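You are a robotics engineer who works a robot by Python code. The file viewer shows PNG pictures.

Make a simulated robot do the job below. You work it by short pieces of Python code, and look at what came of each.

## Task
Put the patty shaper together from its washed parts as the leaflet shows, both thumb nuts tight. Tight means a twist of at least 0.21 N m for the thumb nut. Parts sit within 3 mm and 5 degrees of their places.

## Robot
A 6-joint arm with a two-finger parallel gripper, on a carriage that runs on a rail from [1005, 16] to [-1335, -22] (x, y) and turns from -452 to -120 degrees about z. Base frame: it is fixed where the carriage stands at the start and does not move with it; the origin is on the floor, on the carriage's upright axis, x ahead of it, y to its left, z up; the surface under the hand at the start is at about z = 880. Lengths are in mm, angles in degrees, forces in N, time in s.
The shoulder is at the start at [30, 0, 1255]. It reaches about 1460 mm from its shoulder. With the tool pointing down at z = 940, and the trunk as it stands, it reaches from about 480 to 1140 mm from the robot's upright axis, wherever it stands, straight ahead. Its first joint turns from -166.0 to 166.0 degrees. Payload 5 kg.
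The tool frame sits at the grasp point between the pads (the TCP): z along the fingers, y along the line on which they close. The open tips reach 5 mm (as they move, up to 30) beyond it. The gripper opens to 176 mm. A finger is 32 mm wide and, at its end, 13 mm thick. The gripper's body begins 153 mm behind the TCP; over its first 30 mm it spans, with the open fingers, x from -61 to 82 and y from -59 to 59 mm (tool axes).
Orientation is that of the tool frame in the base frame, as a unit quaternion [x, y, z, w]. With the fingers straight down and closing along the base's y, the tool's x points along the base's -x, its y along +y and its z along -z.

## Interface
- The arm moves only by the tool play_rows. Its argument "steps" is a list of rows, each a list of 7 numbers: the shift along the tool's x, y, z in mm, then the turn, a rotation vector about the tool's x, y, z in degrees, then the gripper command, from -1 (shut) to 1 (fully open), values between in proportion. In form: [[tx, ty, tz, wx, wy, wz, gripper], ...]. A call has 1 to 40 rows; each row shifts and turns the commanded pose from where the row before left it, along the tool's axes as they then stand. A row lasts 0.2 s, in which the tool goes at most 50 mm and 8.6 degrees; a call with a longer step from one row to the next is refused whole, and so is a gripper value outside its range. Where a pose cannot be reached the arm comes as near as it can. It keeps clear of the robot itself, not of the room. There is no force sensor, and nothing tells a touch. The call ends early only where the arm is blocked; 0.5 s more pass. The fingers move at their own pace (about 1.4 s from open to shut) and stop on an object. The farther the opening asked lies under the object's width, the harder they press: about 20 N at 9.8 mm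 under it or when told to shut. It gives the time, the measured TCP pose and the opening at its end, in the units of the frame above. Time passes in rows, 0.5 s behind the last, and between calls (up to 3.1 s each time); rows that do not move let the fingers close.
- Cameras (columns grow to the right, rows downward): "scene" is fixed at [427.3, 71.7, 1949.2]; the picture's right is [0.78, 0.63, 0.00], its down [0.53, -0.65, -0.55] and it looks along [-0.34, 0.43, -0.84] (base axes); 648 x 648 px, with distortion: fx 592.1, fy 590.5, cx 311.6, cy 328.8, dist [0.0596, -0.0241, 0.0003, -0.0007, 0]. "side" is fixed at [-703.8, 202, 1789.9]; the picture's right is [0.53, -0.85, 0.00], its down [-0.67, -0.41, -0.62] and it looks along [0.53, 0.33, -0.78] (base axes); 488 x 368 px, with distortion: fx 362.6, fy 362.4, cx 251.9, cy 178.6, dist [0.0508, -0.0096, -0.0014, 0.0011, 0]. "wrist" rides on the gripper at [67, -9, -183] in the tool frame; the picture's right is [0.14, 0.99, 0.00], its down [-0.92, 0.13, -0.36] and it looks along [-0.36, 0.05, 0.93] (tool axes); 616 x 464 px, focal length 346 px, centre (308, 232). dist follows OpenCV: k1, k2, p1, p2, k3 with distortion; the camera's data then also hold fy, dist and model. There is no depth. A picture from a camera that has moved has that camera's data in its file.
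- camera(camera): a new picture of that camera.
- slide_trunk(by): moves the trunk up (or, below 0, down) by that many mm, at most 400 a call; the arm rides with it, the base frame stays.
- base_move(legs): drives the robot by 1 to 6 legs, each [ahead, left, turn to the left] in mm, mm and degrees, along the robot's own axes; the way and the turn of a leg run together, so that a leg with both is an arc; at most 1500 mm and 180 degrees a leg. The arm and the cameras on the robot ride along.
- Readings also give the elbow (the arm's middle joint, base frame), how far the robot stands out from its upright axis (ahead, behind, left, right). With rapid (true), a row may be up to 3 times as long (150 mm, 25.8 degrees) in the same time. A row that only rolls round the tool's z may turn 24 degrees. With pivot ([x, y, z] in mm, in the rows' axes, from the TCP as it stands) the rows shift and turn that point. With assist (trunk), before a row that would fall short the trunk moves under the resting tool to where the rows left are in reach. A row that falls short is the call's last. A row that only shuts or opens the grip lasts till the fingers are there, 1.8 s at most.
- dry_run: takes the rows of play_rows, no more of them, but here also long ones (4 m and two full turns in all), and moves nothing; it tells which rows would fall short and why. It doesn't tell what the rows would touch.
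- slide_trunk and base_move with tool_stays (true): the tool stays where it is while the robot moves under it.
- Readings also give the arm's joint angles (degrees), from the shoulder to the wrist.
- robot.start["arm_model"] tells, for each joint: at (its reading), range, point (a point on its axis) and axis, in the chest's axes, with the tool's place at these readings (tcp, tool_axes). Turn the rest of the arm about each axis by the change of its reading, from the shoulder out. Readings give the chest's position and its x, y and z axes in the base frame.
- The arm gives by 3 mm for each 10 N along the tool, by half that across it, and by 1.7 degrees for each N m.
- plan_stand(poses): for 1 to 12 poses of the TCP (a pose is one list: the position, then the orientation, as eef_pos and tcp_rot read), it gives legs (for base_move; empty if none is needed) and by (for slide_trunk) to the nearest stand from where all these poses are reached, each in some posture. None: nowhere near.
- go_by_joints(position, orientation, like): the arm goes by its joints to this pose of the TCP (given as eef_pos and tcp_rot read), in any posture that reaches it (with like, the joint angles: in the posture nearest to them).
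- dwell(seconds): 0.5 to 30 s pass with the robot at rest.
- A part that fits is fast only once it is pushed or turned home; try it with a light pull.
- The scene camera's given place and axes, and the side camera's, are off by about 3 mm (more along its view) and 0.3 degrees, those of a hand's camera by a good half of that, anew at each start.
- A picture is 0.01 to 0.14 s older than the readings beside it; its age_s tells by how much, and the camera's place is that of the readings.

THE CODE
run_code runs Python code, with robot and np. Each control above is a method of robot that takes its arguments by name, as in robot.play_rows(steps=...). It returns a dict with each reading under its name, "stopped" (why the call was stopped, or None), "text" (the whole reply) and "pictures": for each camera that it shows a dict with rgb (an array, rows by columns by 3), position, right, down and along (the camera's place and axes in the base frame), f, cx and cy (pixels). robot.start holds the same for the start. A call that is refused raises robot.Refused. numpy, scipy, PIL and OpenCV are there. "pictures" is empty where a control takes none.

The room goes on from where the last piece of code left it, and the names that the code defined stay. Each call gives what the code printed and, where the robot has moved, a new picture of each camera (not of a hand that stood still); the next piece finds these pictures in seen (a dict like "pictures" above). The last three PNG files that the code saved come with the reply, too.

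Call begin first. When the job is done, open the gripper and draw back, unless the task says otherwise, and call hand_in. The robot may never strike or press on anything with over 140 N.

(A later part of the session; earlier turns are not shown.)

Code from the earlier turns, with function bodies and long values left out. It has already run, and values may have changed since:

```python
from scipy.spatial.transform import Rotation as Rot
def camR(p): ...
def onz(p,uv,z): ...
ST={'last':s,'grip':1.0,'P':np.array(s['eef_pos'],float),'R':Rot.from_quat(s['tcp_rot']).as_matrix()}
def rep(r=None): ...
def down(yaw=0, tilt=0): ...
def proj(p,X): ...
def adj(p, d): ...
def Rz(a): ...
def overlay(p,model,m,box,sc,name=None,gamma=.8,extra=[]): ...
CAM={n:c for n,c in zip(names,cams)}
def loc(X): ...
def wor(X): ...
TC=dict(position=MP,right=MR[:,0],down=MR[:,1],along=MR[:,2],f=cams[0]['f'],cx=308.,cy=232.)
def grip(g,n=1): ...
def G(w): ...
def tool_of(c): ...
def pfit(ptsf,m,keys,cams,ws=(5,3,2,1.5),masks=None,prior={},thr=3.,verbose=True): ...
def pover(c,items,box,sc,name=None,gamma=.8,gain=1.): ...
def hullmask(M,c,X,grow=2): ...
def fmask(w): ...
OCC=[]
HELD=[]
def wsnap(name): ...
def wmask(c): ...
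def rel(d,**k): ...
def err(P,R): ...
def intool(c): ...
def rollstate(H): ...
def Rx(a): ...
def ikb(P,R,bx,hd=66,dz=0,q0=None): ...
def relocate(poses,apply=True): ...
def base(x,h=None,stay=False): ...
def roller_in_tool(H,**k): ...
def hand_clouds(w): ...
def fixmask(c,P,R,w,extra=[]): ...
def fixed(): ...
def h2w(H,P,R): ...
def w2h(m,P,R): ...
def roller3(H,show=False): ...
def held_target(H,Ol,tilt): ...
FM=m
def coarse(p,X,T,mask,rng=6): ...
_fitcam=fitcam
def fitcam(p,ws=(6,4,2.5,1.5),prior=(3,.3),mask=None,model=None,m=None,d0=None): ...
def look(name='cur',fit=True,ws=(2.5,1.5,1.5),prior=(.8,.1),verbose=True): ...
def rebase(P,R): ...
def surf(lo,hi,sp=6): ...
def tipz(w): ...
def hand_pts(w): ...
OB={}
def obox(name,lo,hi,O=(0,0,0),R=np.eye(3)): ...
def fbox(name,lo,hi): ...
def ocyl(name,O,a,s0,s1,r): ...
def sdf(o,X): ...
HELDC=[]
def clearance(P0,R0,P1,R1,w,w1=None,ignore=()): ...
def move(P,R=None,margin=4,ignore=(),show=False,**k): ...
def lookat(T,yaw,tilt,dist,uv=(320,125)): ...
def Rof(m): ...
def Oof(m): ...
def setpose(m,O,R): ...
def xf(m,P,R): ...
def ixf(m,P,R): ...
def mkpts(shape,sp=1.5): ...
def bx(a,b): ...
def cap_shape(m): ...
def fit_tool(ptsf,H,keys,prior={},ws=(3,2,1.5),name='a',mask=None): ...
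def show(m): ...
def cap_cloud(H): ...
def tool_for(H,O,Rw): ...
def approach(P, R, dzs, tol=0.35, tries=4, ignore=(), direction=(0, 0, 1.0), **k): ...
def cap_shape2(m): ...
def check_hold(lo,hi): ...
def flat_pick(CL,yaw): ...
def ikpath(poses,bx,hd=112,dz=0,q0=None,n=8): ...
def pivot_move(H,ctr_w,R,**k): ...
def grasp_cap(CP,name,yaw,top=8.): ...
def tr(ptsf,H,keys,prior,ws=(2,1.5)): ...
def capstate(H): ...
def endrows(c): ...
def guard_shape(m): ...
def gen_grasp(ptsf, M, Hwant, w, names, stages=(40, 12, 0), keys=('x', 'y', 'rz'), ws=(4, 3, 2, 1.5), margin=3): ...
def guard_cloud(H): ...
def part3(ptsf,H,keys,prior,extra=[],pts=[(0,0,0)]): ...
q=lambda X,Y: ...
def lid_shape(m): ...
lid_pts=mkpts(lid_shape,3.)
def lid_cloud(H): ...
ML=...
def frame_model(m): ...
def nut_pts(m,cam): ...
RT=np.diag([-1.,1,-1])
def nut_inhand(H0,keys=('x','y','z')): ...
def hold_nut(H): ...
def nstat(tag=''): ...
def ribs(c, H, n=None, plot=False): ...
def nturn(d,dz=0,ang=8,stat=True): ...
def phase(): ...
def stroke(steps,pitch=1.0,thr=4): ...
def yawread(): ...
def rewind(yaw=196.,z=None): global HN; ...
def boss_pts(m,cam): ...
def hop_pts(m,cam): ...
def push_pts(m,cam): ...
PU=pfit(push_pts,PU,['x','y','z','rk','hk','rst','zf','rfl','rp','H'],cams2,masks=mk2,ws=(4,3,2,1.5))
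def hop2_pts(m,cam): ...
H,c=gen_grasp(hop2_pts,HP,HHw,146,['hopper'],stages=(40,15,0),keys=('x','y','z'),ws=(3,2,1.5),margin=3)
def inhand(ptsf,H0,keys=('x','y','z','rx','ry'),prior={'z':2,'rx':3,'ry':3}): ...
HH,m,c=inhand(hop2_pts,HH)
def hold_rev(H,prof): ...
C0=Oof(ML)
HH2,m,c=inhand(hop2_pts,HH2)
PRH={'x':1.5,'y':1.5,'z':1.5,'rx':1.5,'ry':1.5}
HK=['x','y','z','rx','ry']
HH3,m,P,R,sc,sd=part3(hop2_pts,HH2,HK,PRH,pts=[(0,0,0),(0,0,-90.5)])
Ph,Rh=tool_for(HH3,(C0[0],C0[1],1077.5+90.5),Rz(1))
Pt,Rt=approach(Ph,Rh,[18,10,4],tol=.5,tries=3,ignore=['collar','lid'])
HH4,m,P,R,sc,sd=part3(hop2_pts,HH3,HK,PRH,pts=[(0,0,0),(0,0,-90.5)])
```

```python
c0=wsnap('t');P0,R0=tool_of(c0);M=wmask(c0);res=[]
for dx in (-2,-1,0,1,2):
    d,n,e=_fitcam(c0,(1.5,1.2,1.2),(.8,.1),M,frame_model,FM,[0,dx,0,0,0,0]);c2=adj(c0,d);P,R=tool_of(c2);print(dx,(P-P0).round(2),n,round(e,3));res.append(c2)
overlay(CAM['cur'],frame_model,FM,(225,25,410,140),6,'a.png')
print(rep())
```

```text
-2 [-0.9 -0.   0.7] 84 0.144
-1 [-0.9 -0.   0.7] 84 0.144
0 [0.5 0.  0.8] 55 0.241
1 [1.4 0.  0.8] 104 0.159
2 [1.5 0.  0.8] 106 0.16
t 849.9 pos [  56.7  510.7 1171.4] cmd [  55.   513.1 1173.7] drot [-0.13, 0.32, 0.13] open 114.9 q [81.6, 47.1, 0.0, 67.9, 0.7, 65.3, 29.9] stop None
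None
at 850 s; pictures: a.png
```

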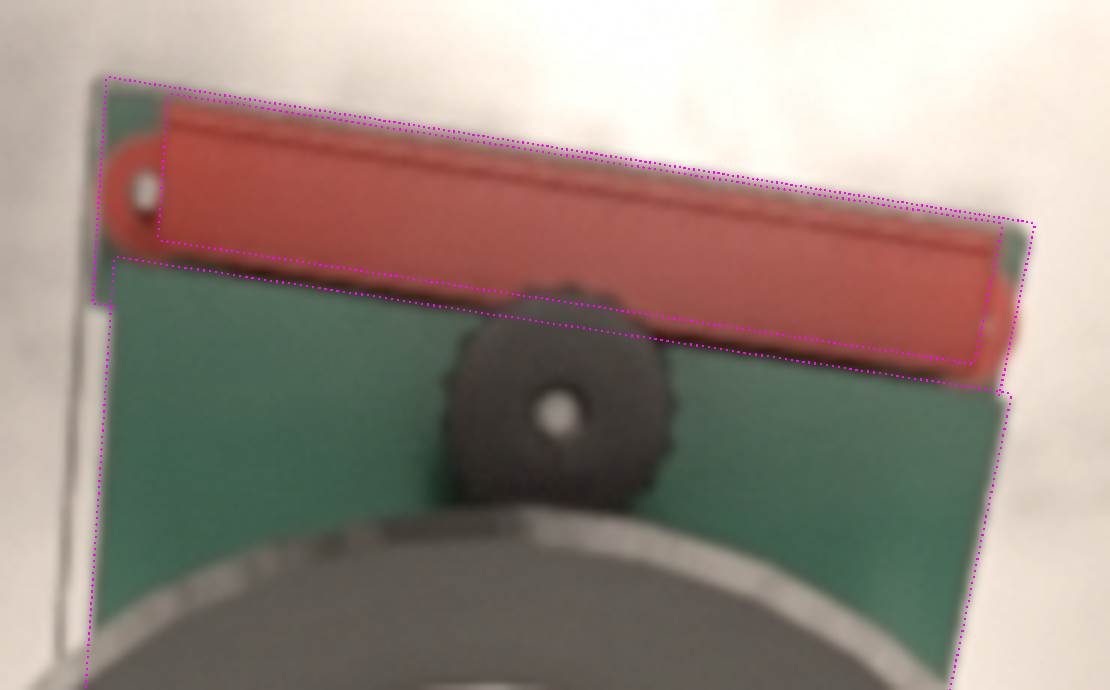

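```python
def blob(c,uv,r=4):
    g=c['rgb'].astype(float).mean(2);u,v=int(round(uv[0])),int(round(uv[1]));w=g[v-r:v+r+1,u-r:u+r+1];t=(w.max()+np.percentile(w,20))/2;w=np.clip(w-t,0,None);yy,xx=np.mgrid[v-r:v+r+1,u-r:u+r+1];return np.array([(w*xx).sum(),(w*yy).sum()])/w.sum()
SL=wor((-72,0,1070.7))
for c2 in (res[0],res[4]):
    uv=proj(c2,SL[None])[0];b=blob(c2,uv);print(uv.round(2),b.round(2),loc(onz(c2,b,1070.7)).round(2))
def look2(name='cur',verbose=False,**k):
    c=wsnap(name);P0,R0=tool_of(c);uv=proj(c,SL[None])[0];b=blob(c,uv,5);b=blob(c,b,4);dl=SL-onz(c,b,1070.7)
    d0=np.r_[camR(c)@dl,0,0,0]
    d,n,e=_fitcam(c,(1.2,1.),(.8,.1),wmask(c),frame_model,FM,d0);c=adj(c,d);CAM[name]=c
    P,R=tool_of(c);ST['fit']=(np.round(P-P0,2).tolist(),n,round(e,2),'stud',loc(onz(c,b,1070.7)).round(2).tolist());return P,R
look1=look;look=look2
HH4,m,P,R,sc,sd=part3(hop2_pts,HH3,HK,PRH,pts=[(0,0,0),(0,0,-90.5)])
overlay(CAM['cur'],frame_model,FM,(225,25,410,140),6,'a.png')
```

```text
[317.9  96.4] [317.6  93.7] [ -73.8   -0.5 1070.7]
[318.4  92.6] [317.6  93.6] [ -71.2   -0.5 1070.7]
err [-1.13, -0.02, -0.47] [-0.19, 0.29, -0.05] hand ([0.24, -0.15, 0.42], [179.44, 0.18, -179.9]) at [[-1.2, 0.2, 1171.8], [-1.7, -0.1, 1081.3]] ([0.51, 0.03, 0.65], 47, np.float64(0.24), 'stud', [-72.27, -0.44, 1070.7])
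at 850 s; pictures: a.png
```

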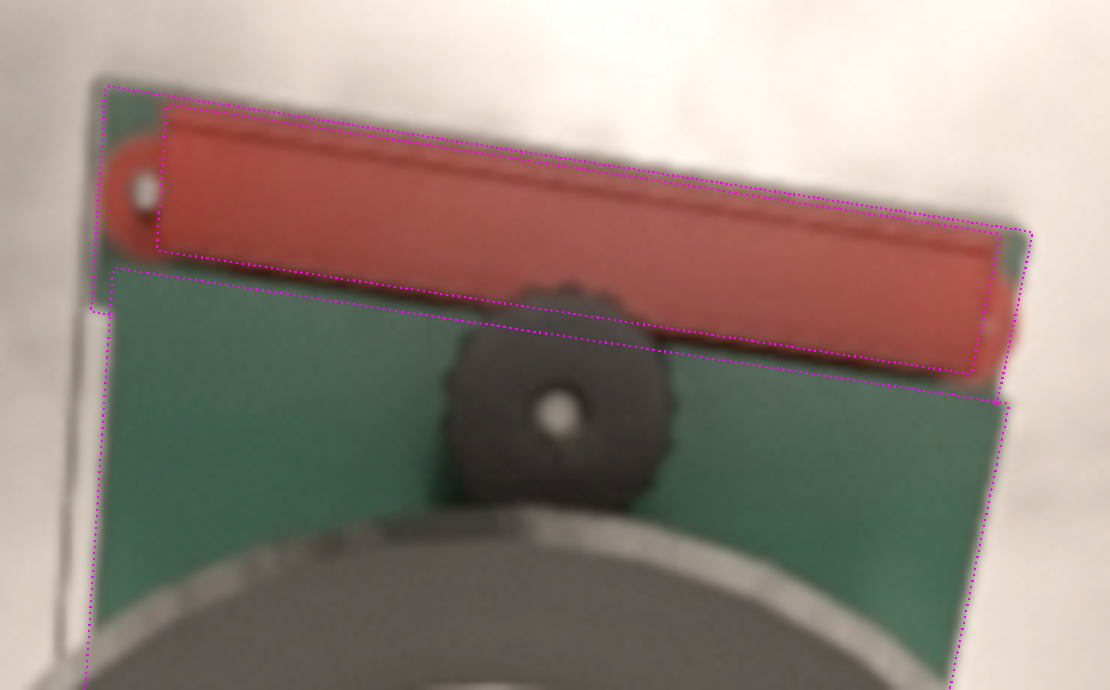

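```python
c=CAM['cur'];hc_=[HELD[0]@R.T+P]+OCC[-2:]
Mw=fmask(115);hullmask(Mw,c,hc_[0]);hullmask(Mw,c,OCC[-1])
La=pfit(lid_pts,ML,['x','y','rz'],[sc],masks=[fixmask(sc,P,R,115,hc_)],ws=(2,1.5,1.2));print('scene',loc(Oof(La)).round(2))
Lb=pfit(lid_pts,dict(ML,x=ML['x']-1.2),['x','y','rz'],[c],masks=[Mw],ws=(1.5,1.2));print('wrist',loc(Oof(Lb)).round(2))
def thru_pts(m,cam):
    th=np.radians(np.linspace(-45,45,25));O=Oof(m);X=O+np.c_[m['ri']*np.cos(th),m['ri']*np.sin(th),0*th-8]@Rof(m).T;T=np.c_[-np.sin(th),np.cos(th),0*th]@Rof(m).T;return X,T,np.ones(25,bool)
Lc=pfit(thru_pts,Lb,['x','y'],[c],ws=(2,1.5),thr=1.);print('through',loc(Oof(Lc)).round(2))
def sp_pts(m,cam):
    th=np.radians(np.linspace(-45,45,25));O=Oof(m);X=O+np.c_[m['ri']*np.cos(th),m['ri']*np.sin(th),0*th-m['H']]@Rof(m).T;T=np.c_[-np.sin(th),np.cos(th),0*th]@Rof(m).T;return X,T,np.ones(25,bool)
pover(c,[(thru_pts,Lc),(sp_pts,m)],(270,155,345,230),12,'a.png',gamma=.6)
pover(sc,[(lid_pts,La)],(240,280,370,385),8,'b.png',gamma=.6)
```

```text
{'x': 56.72, 'y': 511.57, 'rz': 0.05} n 103 med 0.06
scene [  -0.4    0.4 1056.4]
{'x': 56.22, 'y': 511.34, 'rz': -0.01} n 54 med 0.15
wrist [  -0.9    0.2 1056.4]
{'x': 55.83, 'y': 511.49} n 23 med 0.18
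through [  -1.3    0.4 1056.4]
at 850 s; pictures: a.png, b.png
```

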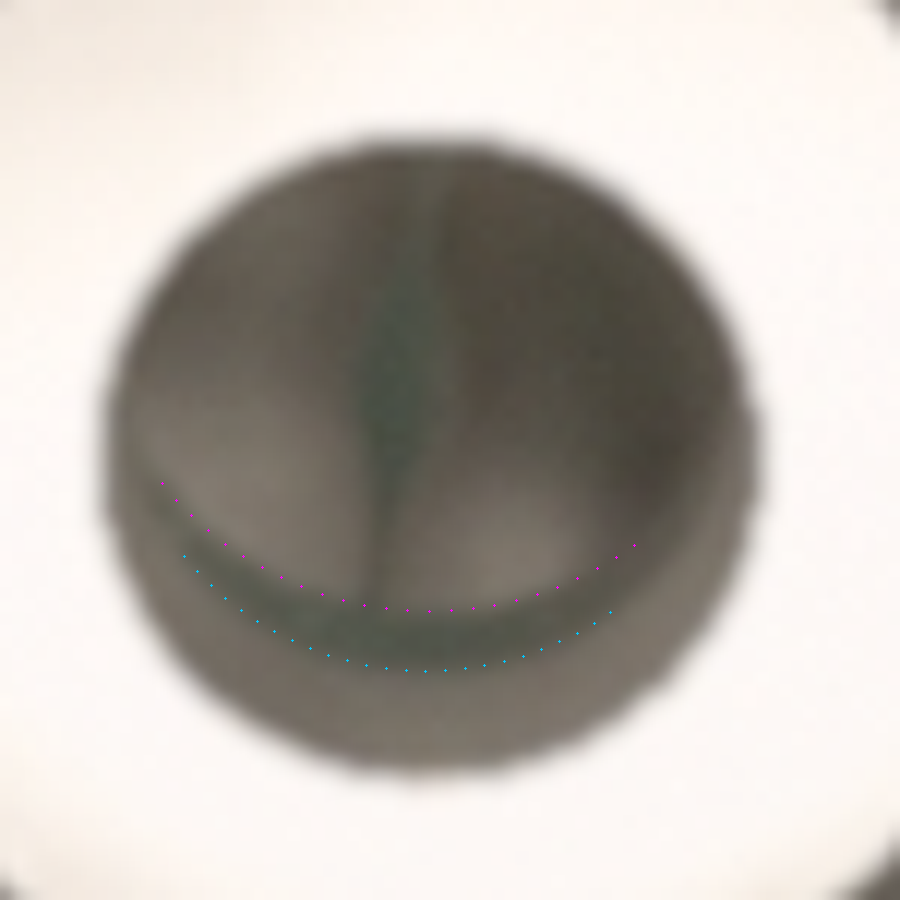

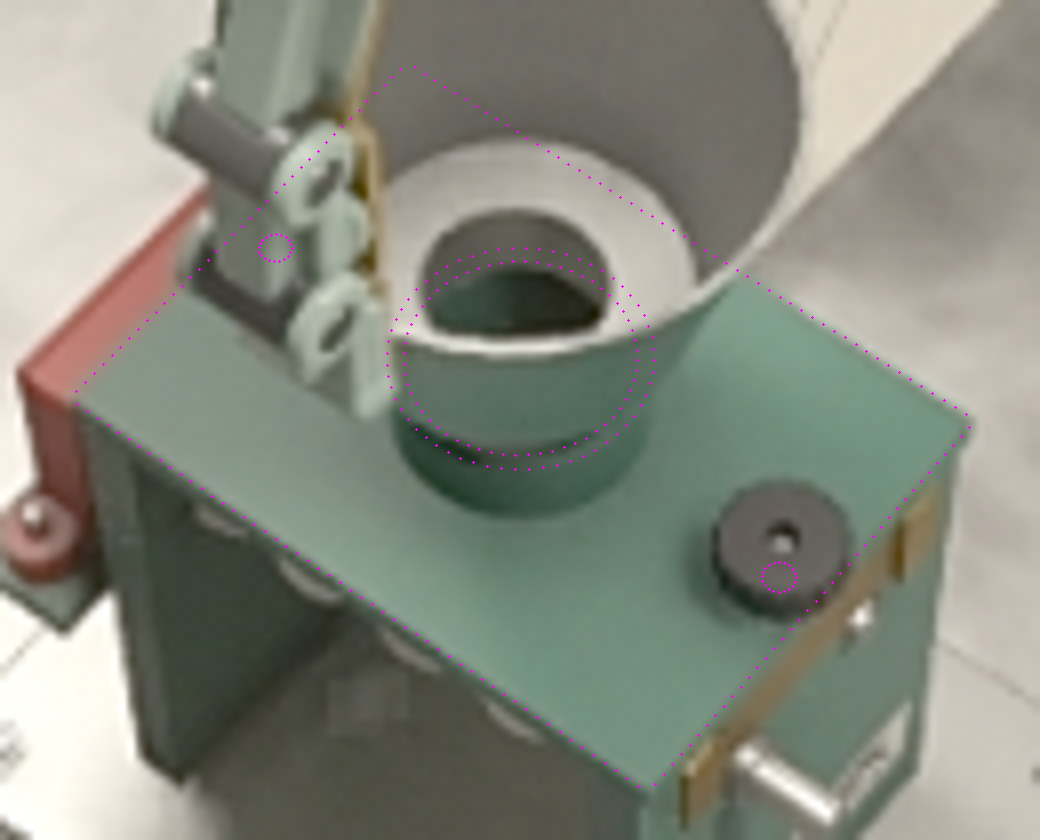

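```python
ML=dict(ML,x=ML['x']-0.65)
Ph2=Ph+[0.6,0.4,0]
for dz in [2,-1,-4,-8]:
    move(Ph2+[0,0,dz],Rh,step=3,hold=1,ignore=['collar','lid'],margin=1)
    HH5,m,P,R,sc,sd=part3(hop2_pts,HH4,HK,PRH,pts=[(0,0,0),(0,0,-90.5)])
    if Oof(HH5)[2]<-1.5 or err(P,R)[0][2]>2.5: print('resting?');break
pover(sc,[(hop_pts,m)],(260,240,360,360),8,'b.png',gamma=.6);print(rep())
```

```text
err [-0.31, 0.38, -1.85] [-0.15, 0.33, 0.08] hand ([0.34, -0.12, 0.18], [179.45, 0.09, -179.9]) at [[0.2, 1.0, 1168.6], [-0.6, 0.8, 1078.2]] ([-0.32, -0.21, 0.13], 80, np.float64(0.1), 'stud', [-71.35, -0.23, 1070.7])
err [-0.4, -0.07, -0.48] [-0.1, 0.13, 0.06] hand ([0.28, -0.15, 0.25], [179.43, 0.11, -179.9]) at [[0.1, 0.5, 1166.9], [-0.3, 0.3, 1076.5]] ([1.44, -0.08, 0.12], 78, np.float64(0.09), 'stud', [-71.78, -0.07, 1070.7])
err [0.45, -0.03, 0.1] [-0.23, 0.29, 0.0] hand ([0.34, -0.16, 0.3], [179.44, 0.17, -179.9]) at [[0.9, 0.5, 1164.5], [0.4, 0.2, 1074.0]] ([1.47, -1.15, 0.07], 109, np.float64(0.12), 'stud', [-71.56, -0.29, 1070.7])
err [0.27, 0.55, -0.78] [-0.22, 0.3, -0.05] hand ([0.33, -0.15, 0.3], [179.43, 0.17, -179.9]) at [[0.8, 1.1, 1159.6], [0.2, 0.8, 1069.1]] ([0.41, 0.24, 0.26], 116, np.float64(0.17), 'stud', [-71.59, -0.51, 1070.7])
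t 852.7 pos [  56.7  512.3 1160.3] cmd [  55.6  513.5 1161.7] drot [-0.36, 0.21, 0.01] open 114.9 q [81.6, 47.7, 0.0, 68.3, 0.7, 64.3, 29.9] stop None
None
at 853 s; pictures: scene, wrist, side, b.png
```

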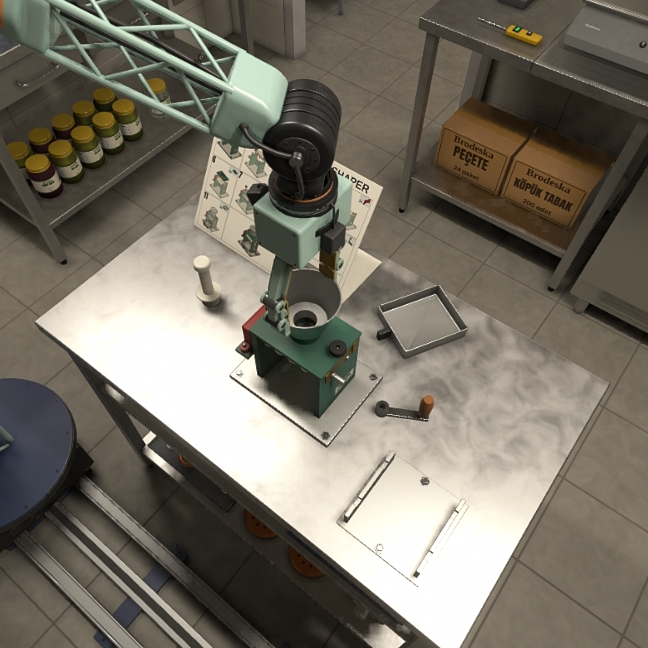

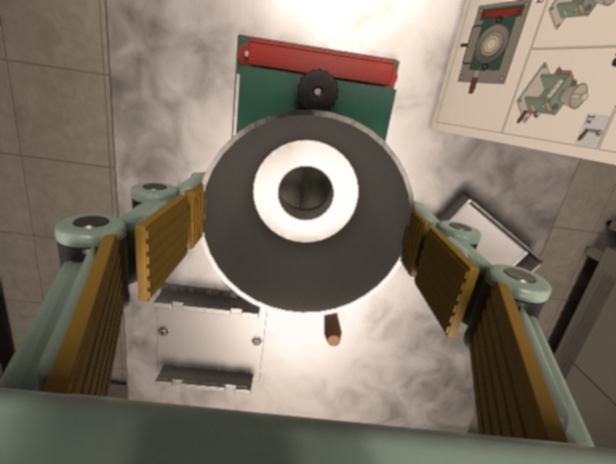

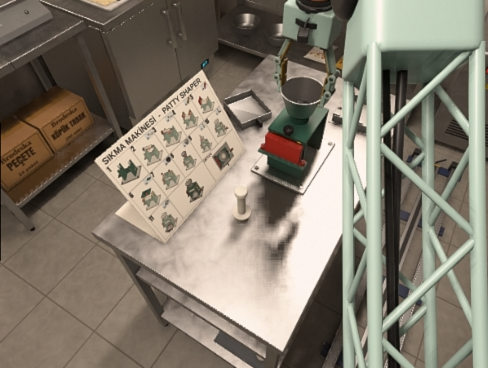

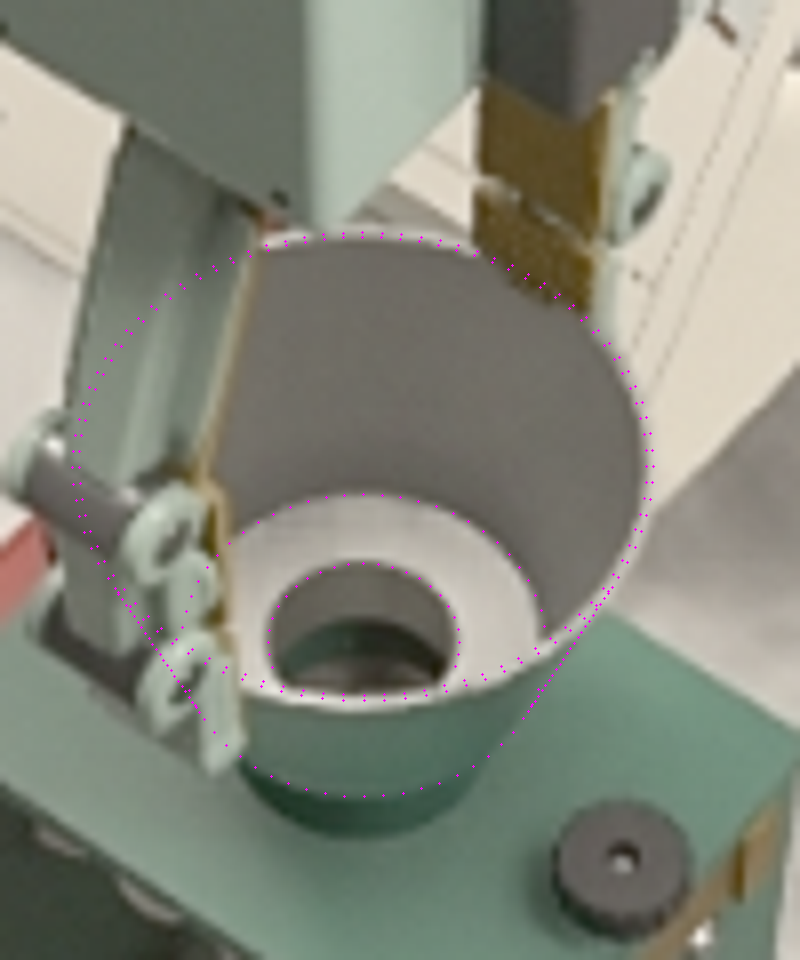

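```python
Ph2=Ph2+[-0.6,-0.4,0]
for dz in [-13,-17,-20,-22,-24]:
    move(Ph2+[0,0,dz],Rh,step=3,hold=1,ignore=['collar','lid','nut','post','cap'],margin=1)
    HH5,m,P,R,sc,sd=part3(hop2_pts,HH4,HK,PRH,pts=[(0,0,0),(0,0,-90.5)])
    if Oof(HH5)[2]<-1.5 or err(P,R)[0][2]>2.0: print('resting?');break
pover(sc,[(hop_pts,m)],(260,240,360,360),8,'b.png',gamma=.6);print(rep())
```

```text
err [-0.63, 1.05, -2.68] [-0.12, 0.25, -0.04] hand ([0.31, -0.17, 0.2], [179.51, 0.51, -179.9]) at [[-0.7, 1.2, 1152.8], [-0.7, 1.2, 1062.3]] ([1.87, -0.13, -0.53], 97, np.float64(0.13), 'stud', [-71.79, 0.2, 1070.7])
err [-0.9, 0.39, -0.78] [-0.16, 0.07, 0.02] hand ([0.25, -0.17, 0.35], [179.43, 0.65, -179.91]) at [[-0.9, 0.6, 1150.5], [-0.4, 0.3, 1060.1]] ([1.44, -0.15, -0.01], 81, np.float64(0.11), 'stud', [-71.48, -0.46, 1070.7])
err [-0.78, 0.73, -1.96] [-0.14, 0.32, -0.04] hand ([0.28, -0.23, 0.24], [179.59, 0.61, -179.9]) at [[-0.8, 0.9, 1146.5], [-0.8, 0.9, 1056.0]] ([1.26, 0.7, -0.6], 119, np.float64(0.16), 'stud', [-71.64, 0.03, 1070.7])
err [-0.67, 0.71, -0.3] [0.0, 0.36, 0.01] hand ([0.29, -0.2, 0.24], [179.47, 0.59, -179.9]) at [[-0.7, 0.9, 1146.1], [-0.7, 0.9, 1055.7]] ([0.75, 0.37, -0.7], 121, np.float64(0.15), 'stud', [-71.53, 0.11, 1070.7])
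err [-0.62, 0.74, 1.79] [-0.06, 0.35, -0.0] hand ([0.29, -0.2, 0.27], [179.49, 0.61, -179.9]) at [[-0.7, 0.9, 1146.2], [-0.7, 0.9, 1055.7]] ([0.77, 0.32, -0.71], 117, np.float64(0.15), 'stud', [-71.49, -0.02, 1070.7])
t 855.6 pos [  56.4  511.5 1148.2] cmd [  55.   513.1 1145.7] drot [-0.13, 0.21, 0.13] open 114.9 q [81.6, 48.0, 0.0, 69.2, 0.8, 63.1, 29.8] stop None
None
at 856 s; pictures: scene, wrist, side, b.png
```

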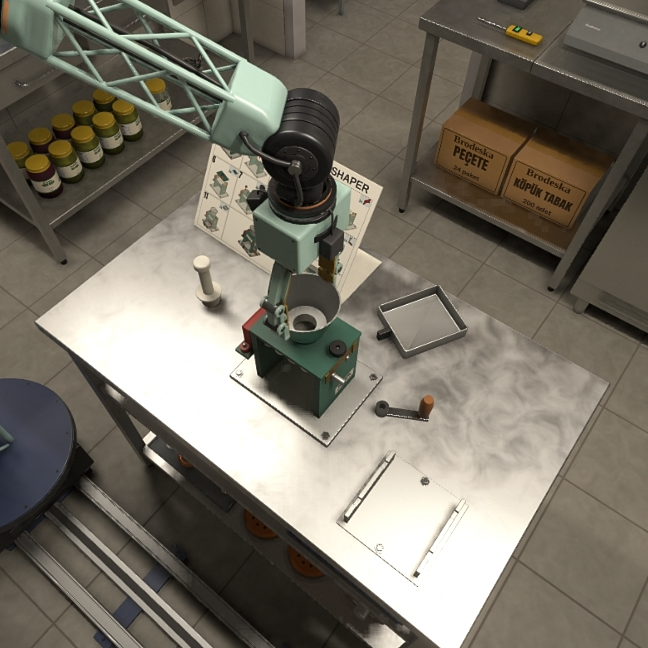

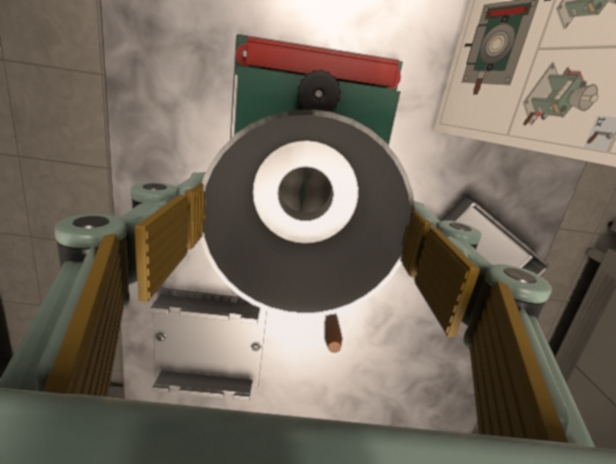

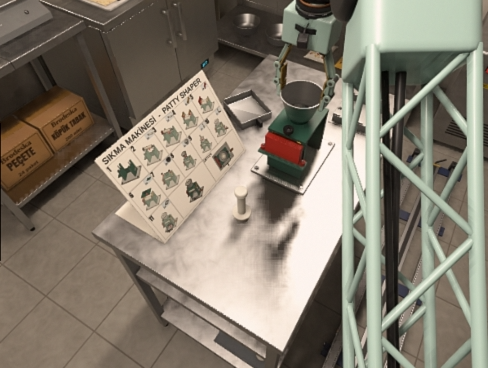

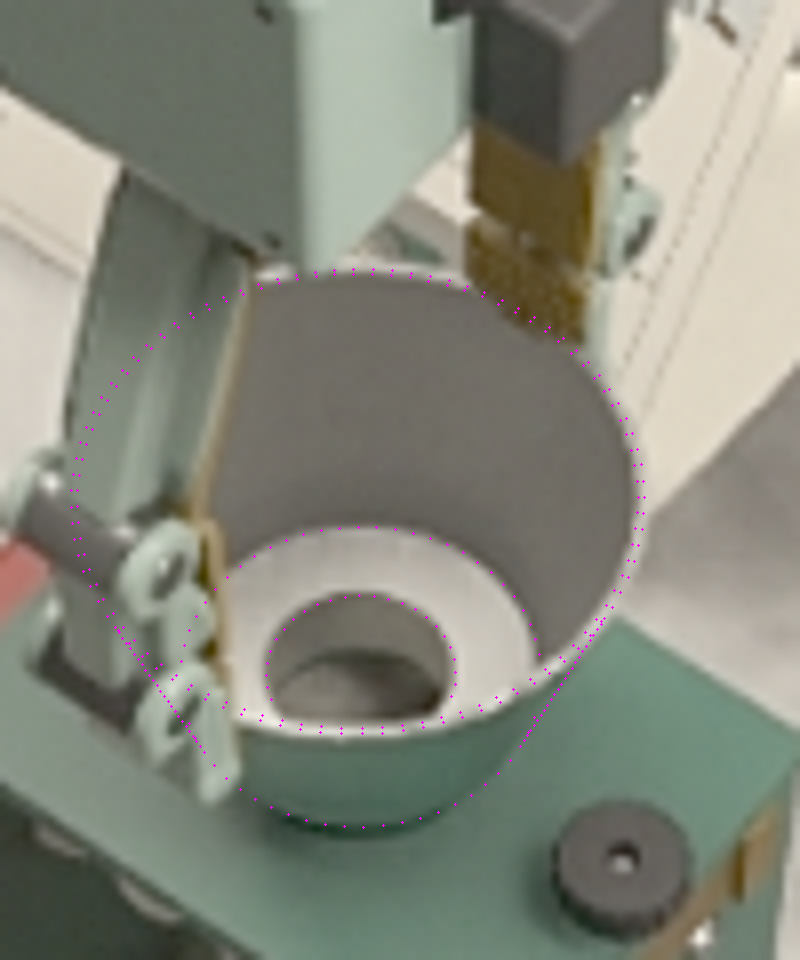

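```python
move(Ph2+[0,0,-22],Rh,step=3,hold=1,ignore=['collar','lid','nut','post','cap'],margin=1)
grip(G(146),2);HELD.clear();HELDC.clear()
move(Ph2+[0,0,30],Rh,step=15,hold=1)
HOP=wor((-0.7,0.6,0))
ocyl('hopper',HOP,(0,0,1),1110,1147,62);ocyl('hopper2',HOP,(0,0,1),1077,1112,52)
OCC.append(np.array([HOP+[r*np.cos(t),r*np.sin(t),z] for t in np.arange(24)*np.pi/12 for z,r in [(1147,62.5),(1077,42)]]))
Pt,Rt=look(verbose=False);c=CAM['cur'];sc,sd=fixed()
MH=pfit(hop2_pts,m,HK,[c,sc,sd],masks=[fmask(146),fixmask(sc,Pt,Rt,146),fixmask(sd,Pt,Rt,146)],ws=(2,1.5,1.2));print(loc(Oof(MH)),show(MH),ST['fit'])
move(np.array([-150,520,1215.]),down(1,0),step=30)
move(np.array([PU['x'],PU['y'],1110.]),down(1,0),step=30,g=G(56),hold=2)
c=wsnap('a');pover(c,[(push_pts,PU)],(250,110,370,260),7,'a.png',gamma=.7);print(rep())
```

```text
{'x': 56.72, 'y': 511.73, 'z': 1146.95, 'rx': 0.06, 'ry': -0.34} n 377 med 0.21
[  -0.4    0.6 1146.9] ([56.72, 511.73, 1146.95], [-0.01, 0.09, 1.0]) ([1.29, 0.83, 0.17], 67, np.float64(0.08), 'stud', [-71.62, -0.33, 1070.7])
t 861.9 pos [-233.1  530.7 1110.3] cmd [-234.2  532.  1111.1] drot [-0.27, -0.1, 0.11] open 55.5 q [68.1, 33.4, 0.0, 106.2, -0.3, 40.5, 44.0] stop None
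None
at 862 s; pictures: scene, wrist, side, a.png
```

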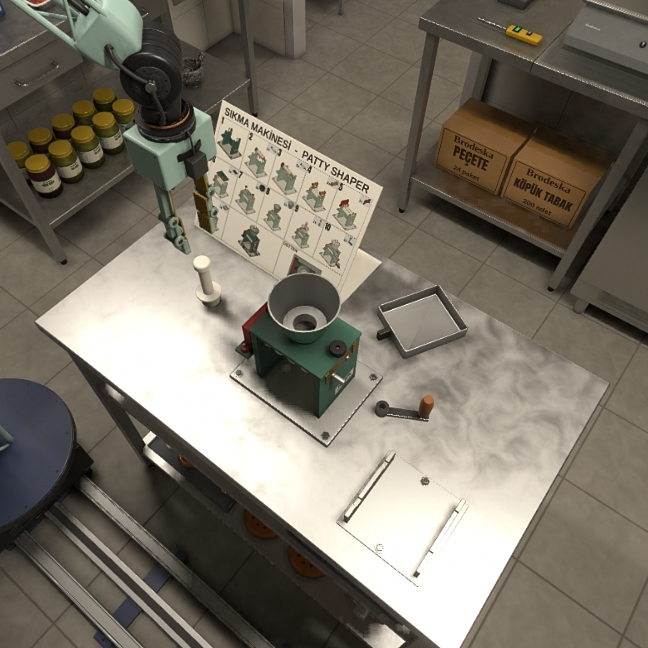

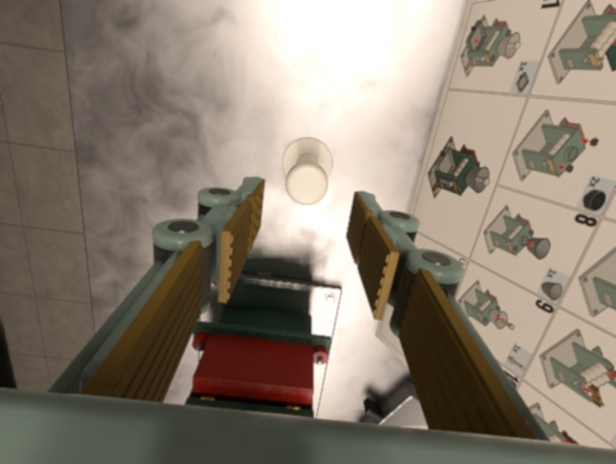

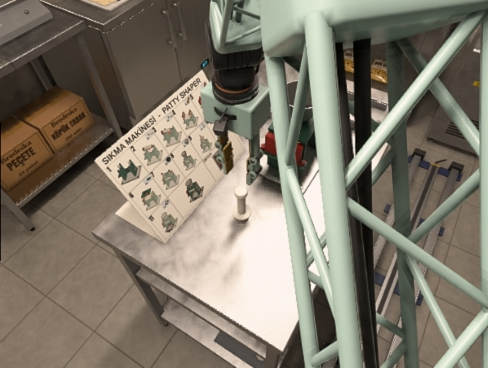

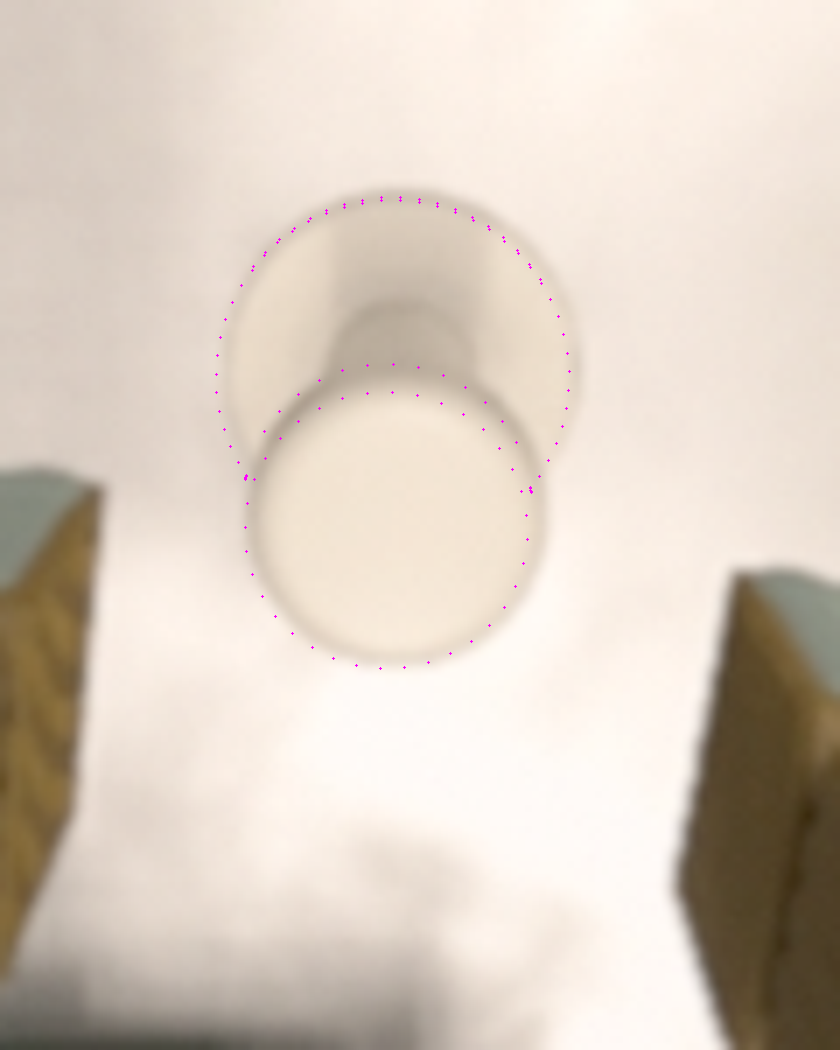

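```python
PU=setpose(PU,Oof(PU),Rz(1))
HPw=setpose(PU,(0.6,0,4),RT)
H,c=gen_grasp(push_pts,PU,HPw,56,['pusher'],stages=(35,12,0),keys=('x','y'),ws=(3,2,1.5),margin=3)
m=xf(H,*tool_of(c));pover(c,[(push_pts,m)],(245,115,375,265),7,'a.png',gamma=1.5);print(rep())
```

```text
in tool ([-0.11, 0.52, 38.3], [-179.81, 0.05, 179.92]) want [ 0.6  0.  39. ]
 in tool ([-0.85, 0.56, 16.59], [-179.81, -0.03, 179.94]) want [ 0.6  0.  16. ]
 in tool ([0.56, -0.18, 4.19], [179.8, 0.28, -179.97]) want [0.6 0.  4. ]
t 865.9 pos [-233.3  531.  1018.4] cmd [-232.1  533.  1018.5] drot [-0.12, 0.26, -0.0] open 55.5 q [68.4, 39.5, 0.0, 108.6, 0.7, 32.0, 42.9] stop None
None
at 866 s; pictures: scene, wrist, side, a.png
```

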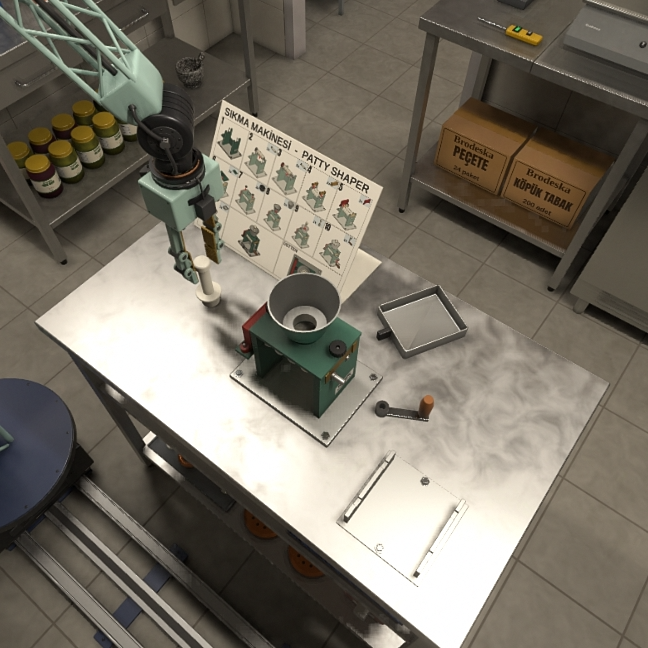

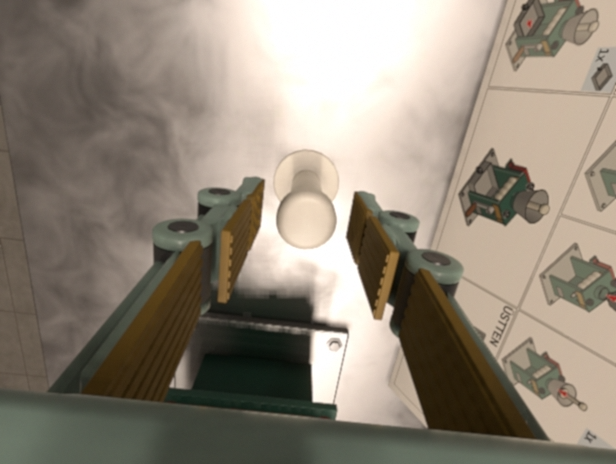

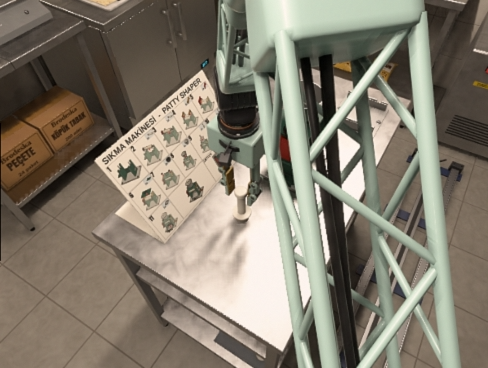

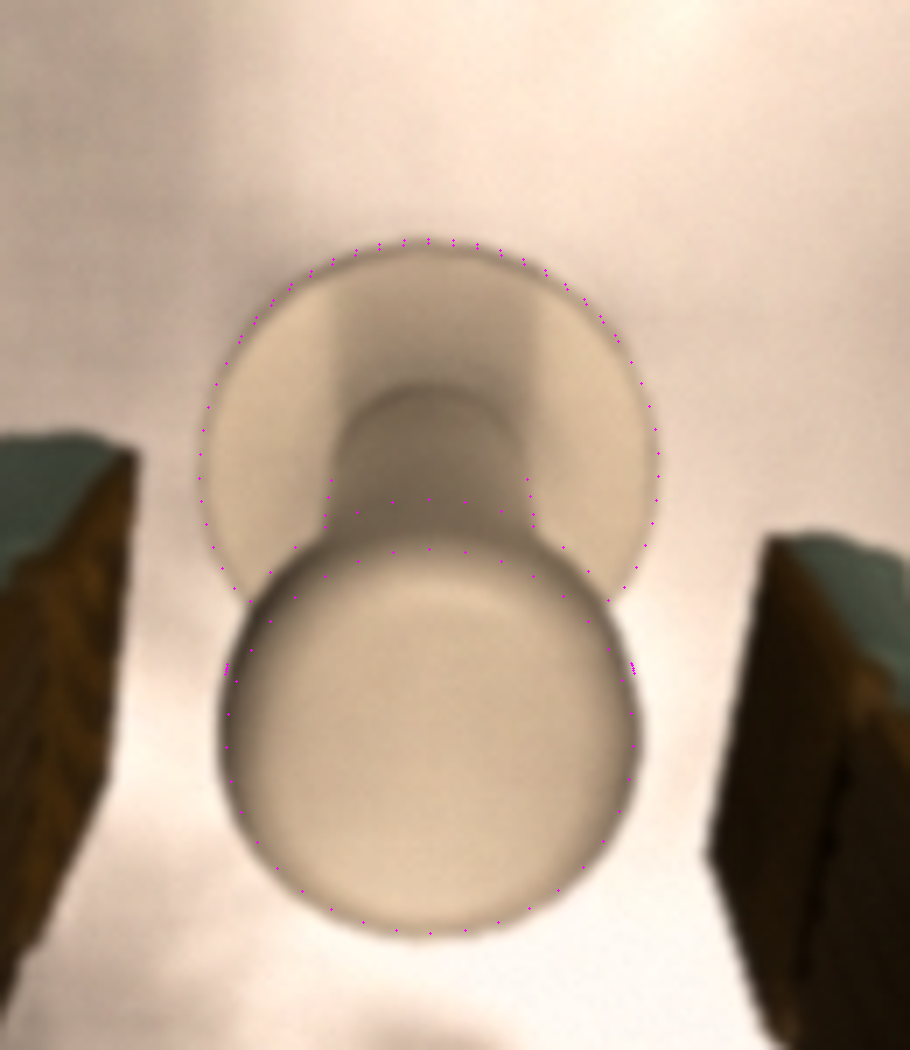

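```python
grip(G(42));grip(-1);print(rep())
HU,m,c=inhand(push_pts,H,prior={'z':.5,'rx':2,'ry':2})
del OB['pusher'],OB['pusher2']
rel([0,0,15],step=5,hold=2,margin=0);check_hold(30,38)
HU,m,c=inhand(push_pts,HU,prior={'z':.5,'rx':2,'ry':2})
hold_rev(HU,[(0,18),(-13,18),(-50,12),(-97,28),(-101,28),(-102,20),(-135,20)])
move(np.array([PU['x'],PU['y'],1305.]),down(1,0),step=18,hold=1);check_hold(30,38)
move(np.array([MH['x'],MH['y'],1305.]),down(1,0),step=16,hold=3);check_hold(30,38)
HU2,m,c=inhand(push_pts,HU,prior={'z':.5,'rx':2,'ry':2})
pover(c,[(push_pts,m),(hop2_pts,MH)],(235,95,385,265),6,'a.png',gamma=.8);print(rep())
```

```text
t 867.7 pos [-233.2  530.9 1018.4] cmd [-232.1  533.  1018.5] drot [-0.12, 0.26, -0.0] open 35.7 q [68.4, 39.5, 0.0, 108.6, 0.7, 32.0, 42.9] stop None
None
in hand ([-0.1, -0.34, 3.8], [-179.94, -0.42, -179.97]) open 35.7
in hand ([0.05, -0.3, 3.37], [179.92, -0.4, -179.97]) open 35.7
in hand ([0.06, -0.18, 3.33], [179.87, -0.17, -179.97]) open 35.7
t 877.2 pos [  58.4  511.7 1304.3] cmd [  56.8  513.3 1306.2] drot [-0.23, 0.26, -0.0] open 35.7 q [81.6, 44.0, 0.0, 58.0, 0.3, 78.2, 30.2] stop None
None
at 877 s; pictures: scene, wrist, side, a.png
```

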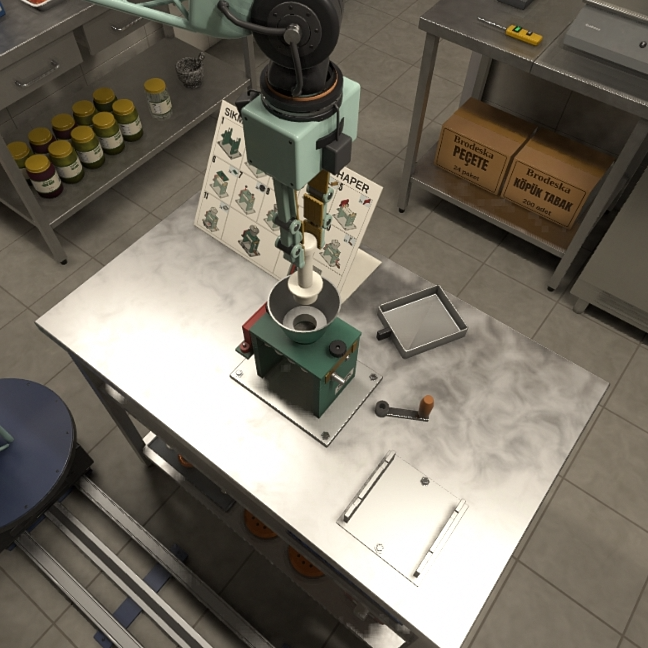

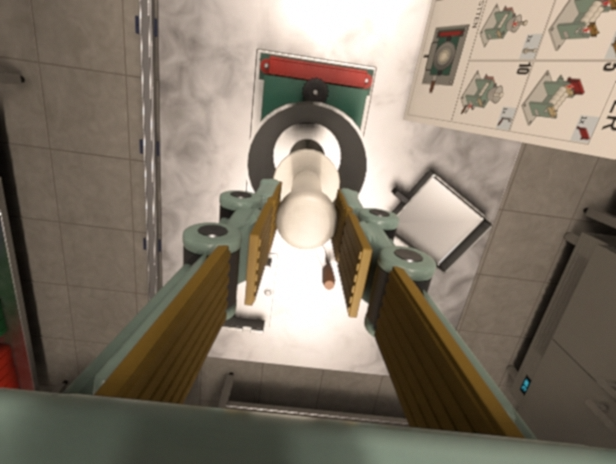

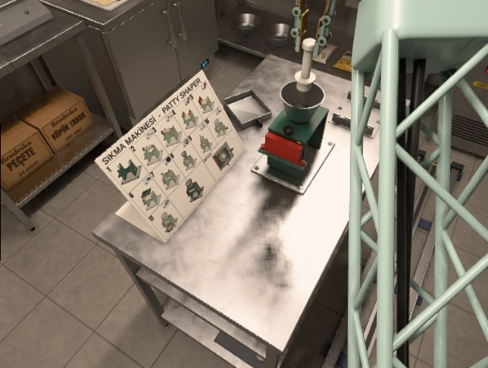

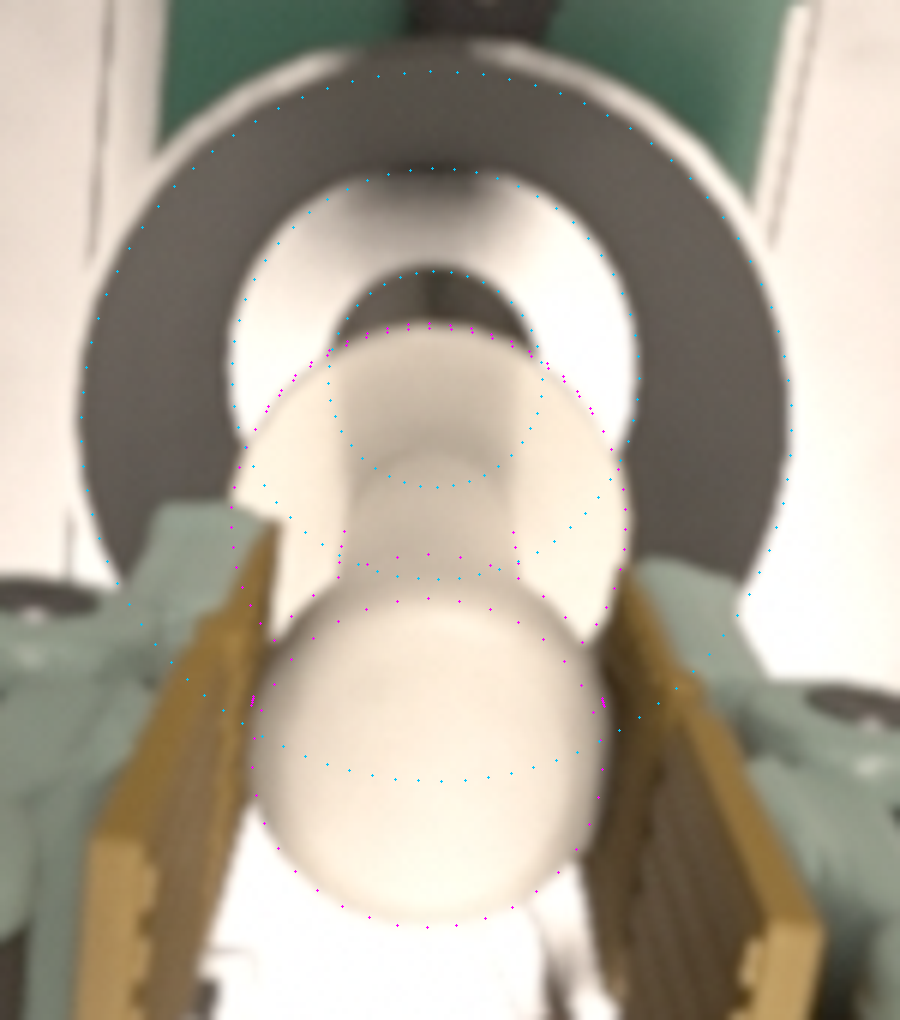

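```python
def look3(name='cur',verbose=False,**k):
    c=wsnap(name);P0,R0=tool_of(c);M=fmask(c['open'])
    for X in HELD: hullmask(M,TC,X)
    mm=pfit(hop2_pts,MH,['x','y','z'],[c],masks=[M],ws=(3,2,1.5,1.2),prior={'z':.7},verbose=False);dl=Oof(MH)-Oof(mm)
    c=dict(c,position=c['position']+dl);CAM[name]=c;ST['fit']=np.round(dl,2).tolist();return P0+dl,R0
look=look3
UK=['x','y','z','rx','ry'];PRU={'x':1,'y':1,'z':.5,'rx':1.5,'ry':1.5}
HU3,m,P,R,sc,sd=part3(push_pts,HU2,UK,PRU,pts=[(0,0,0),(0,0,-134)])
Pu,Ru=tool_for(HU3,(MH['x'],MH['y'],1078.9+134),Rz(1));print(Pu,Rot.from_matrix(Ru@down(1,0).T).as_rotvec(degrees=True))
Pt,Rt=approach(Pu,Ru,[60,35,18,6],tol=.6,tries=2,ignore=['hopper','collar','lid'])
HU4,m,P,R,sc,sd=part3(push_pts,HU3,UK,PRU,pts=[(0,0,0),(0,0,-134)])
pover(CAM['cur'],[(push_pts,m),(hop2_pts,MH)],(220,95,395,275),5,'a.png',gamma=.8)
pover(sc,[(push_pts,m),(hop2_pts,MH)],(260,240,360,360),8,'b.png',gamma=.8);print(loc(Oof(MH)))
```

```text
err [2.79, -0.14, -0.8] [0.09, 0.29, 0.02] hand ([-0.6, 0.13, 4.99], [179.68, -0.48, -179.97]) at [[3.0, 0.5, 1299.2], [1.2, 0.0, 1165.2]] [1.5, 0.84, -0.16]
[  56.1  511.6 1217.9] [ 0.3 -0.5  0. ]
 dz 60 err [2.37, 0.48, -0.77] [0.33, 0.04, 0.0] [0.35, 0.65, 0.0]
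 dz 35 err [-0.72, -0.26, -0.55] [-0.08, -0.15, -0.1] [1.13, 1.34, -0.03]
 dz 18 err [0.88, -0.7, -0.12] [0.02, -0.2, -0.05] [-0.94, 0.14, 0.32]
 dz 6 err [-0.03, 0.01, -0.46] [-0.03, 0.3, 0.3] [1.73, -0.8, -0.41]
err [-0.02, 0.01, -0.45] [-0.03, 0.3, 0.3] hand ([-0.57, 0.51, 5.15], [179.56, -0.28, -179.97]) at [[-0.5, 1.0, 1218.3], [-0.7, 0.6, 1084.3]] [1.74, -0.81, -0.41]
[  -0.4    0.6 1146.9]
at 881 s; pictures: scene, wrist, side, a.png, b.png
```

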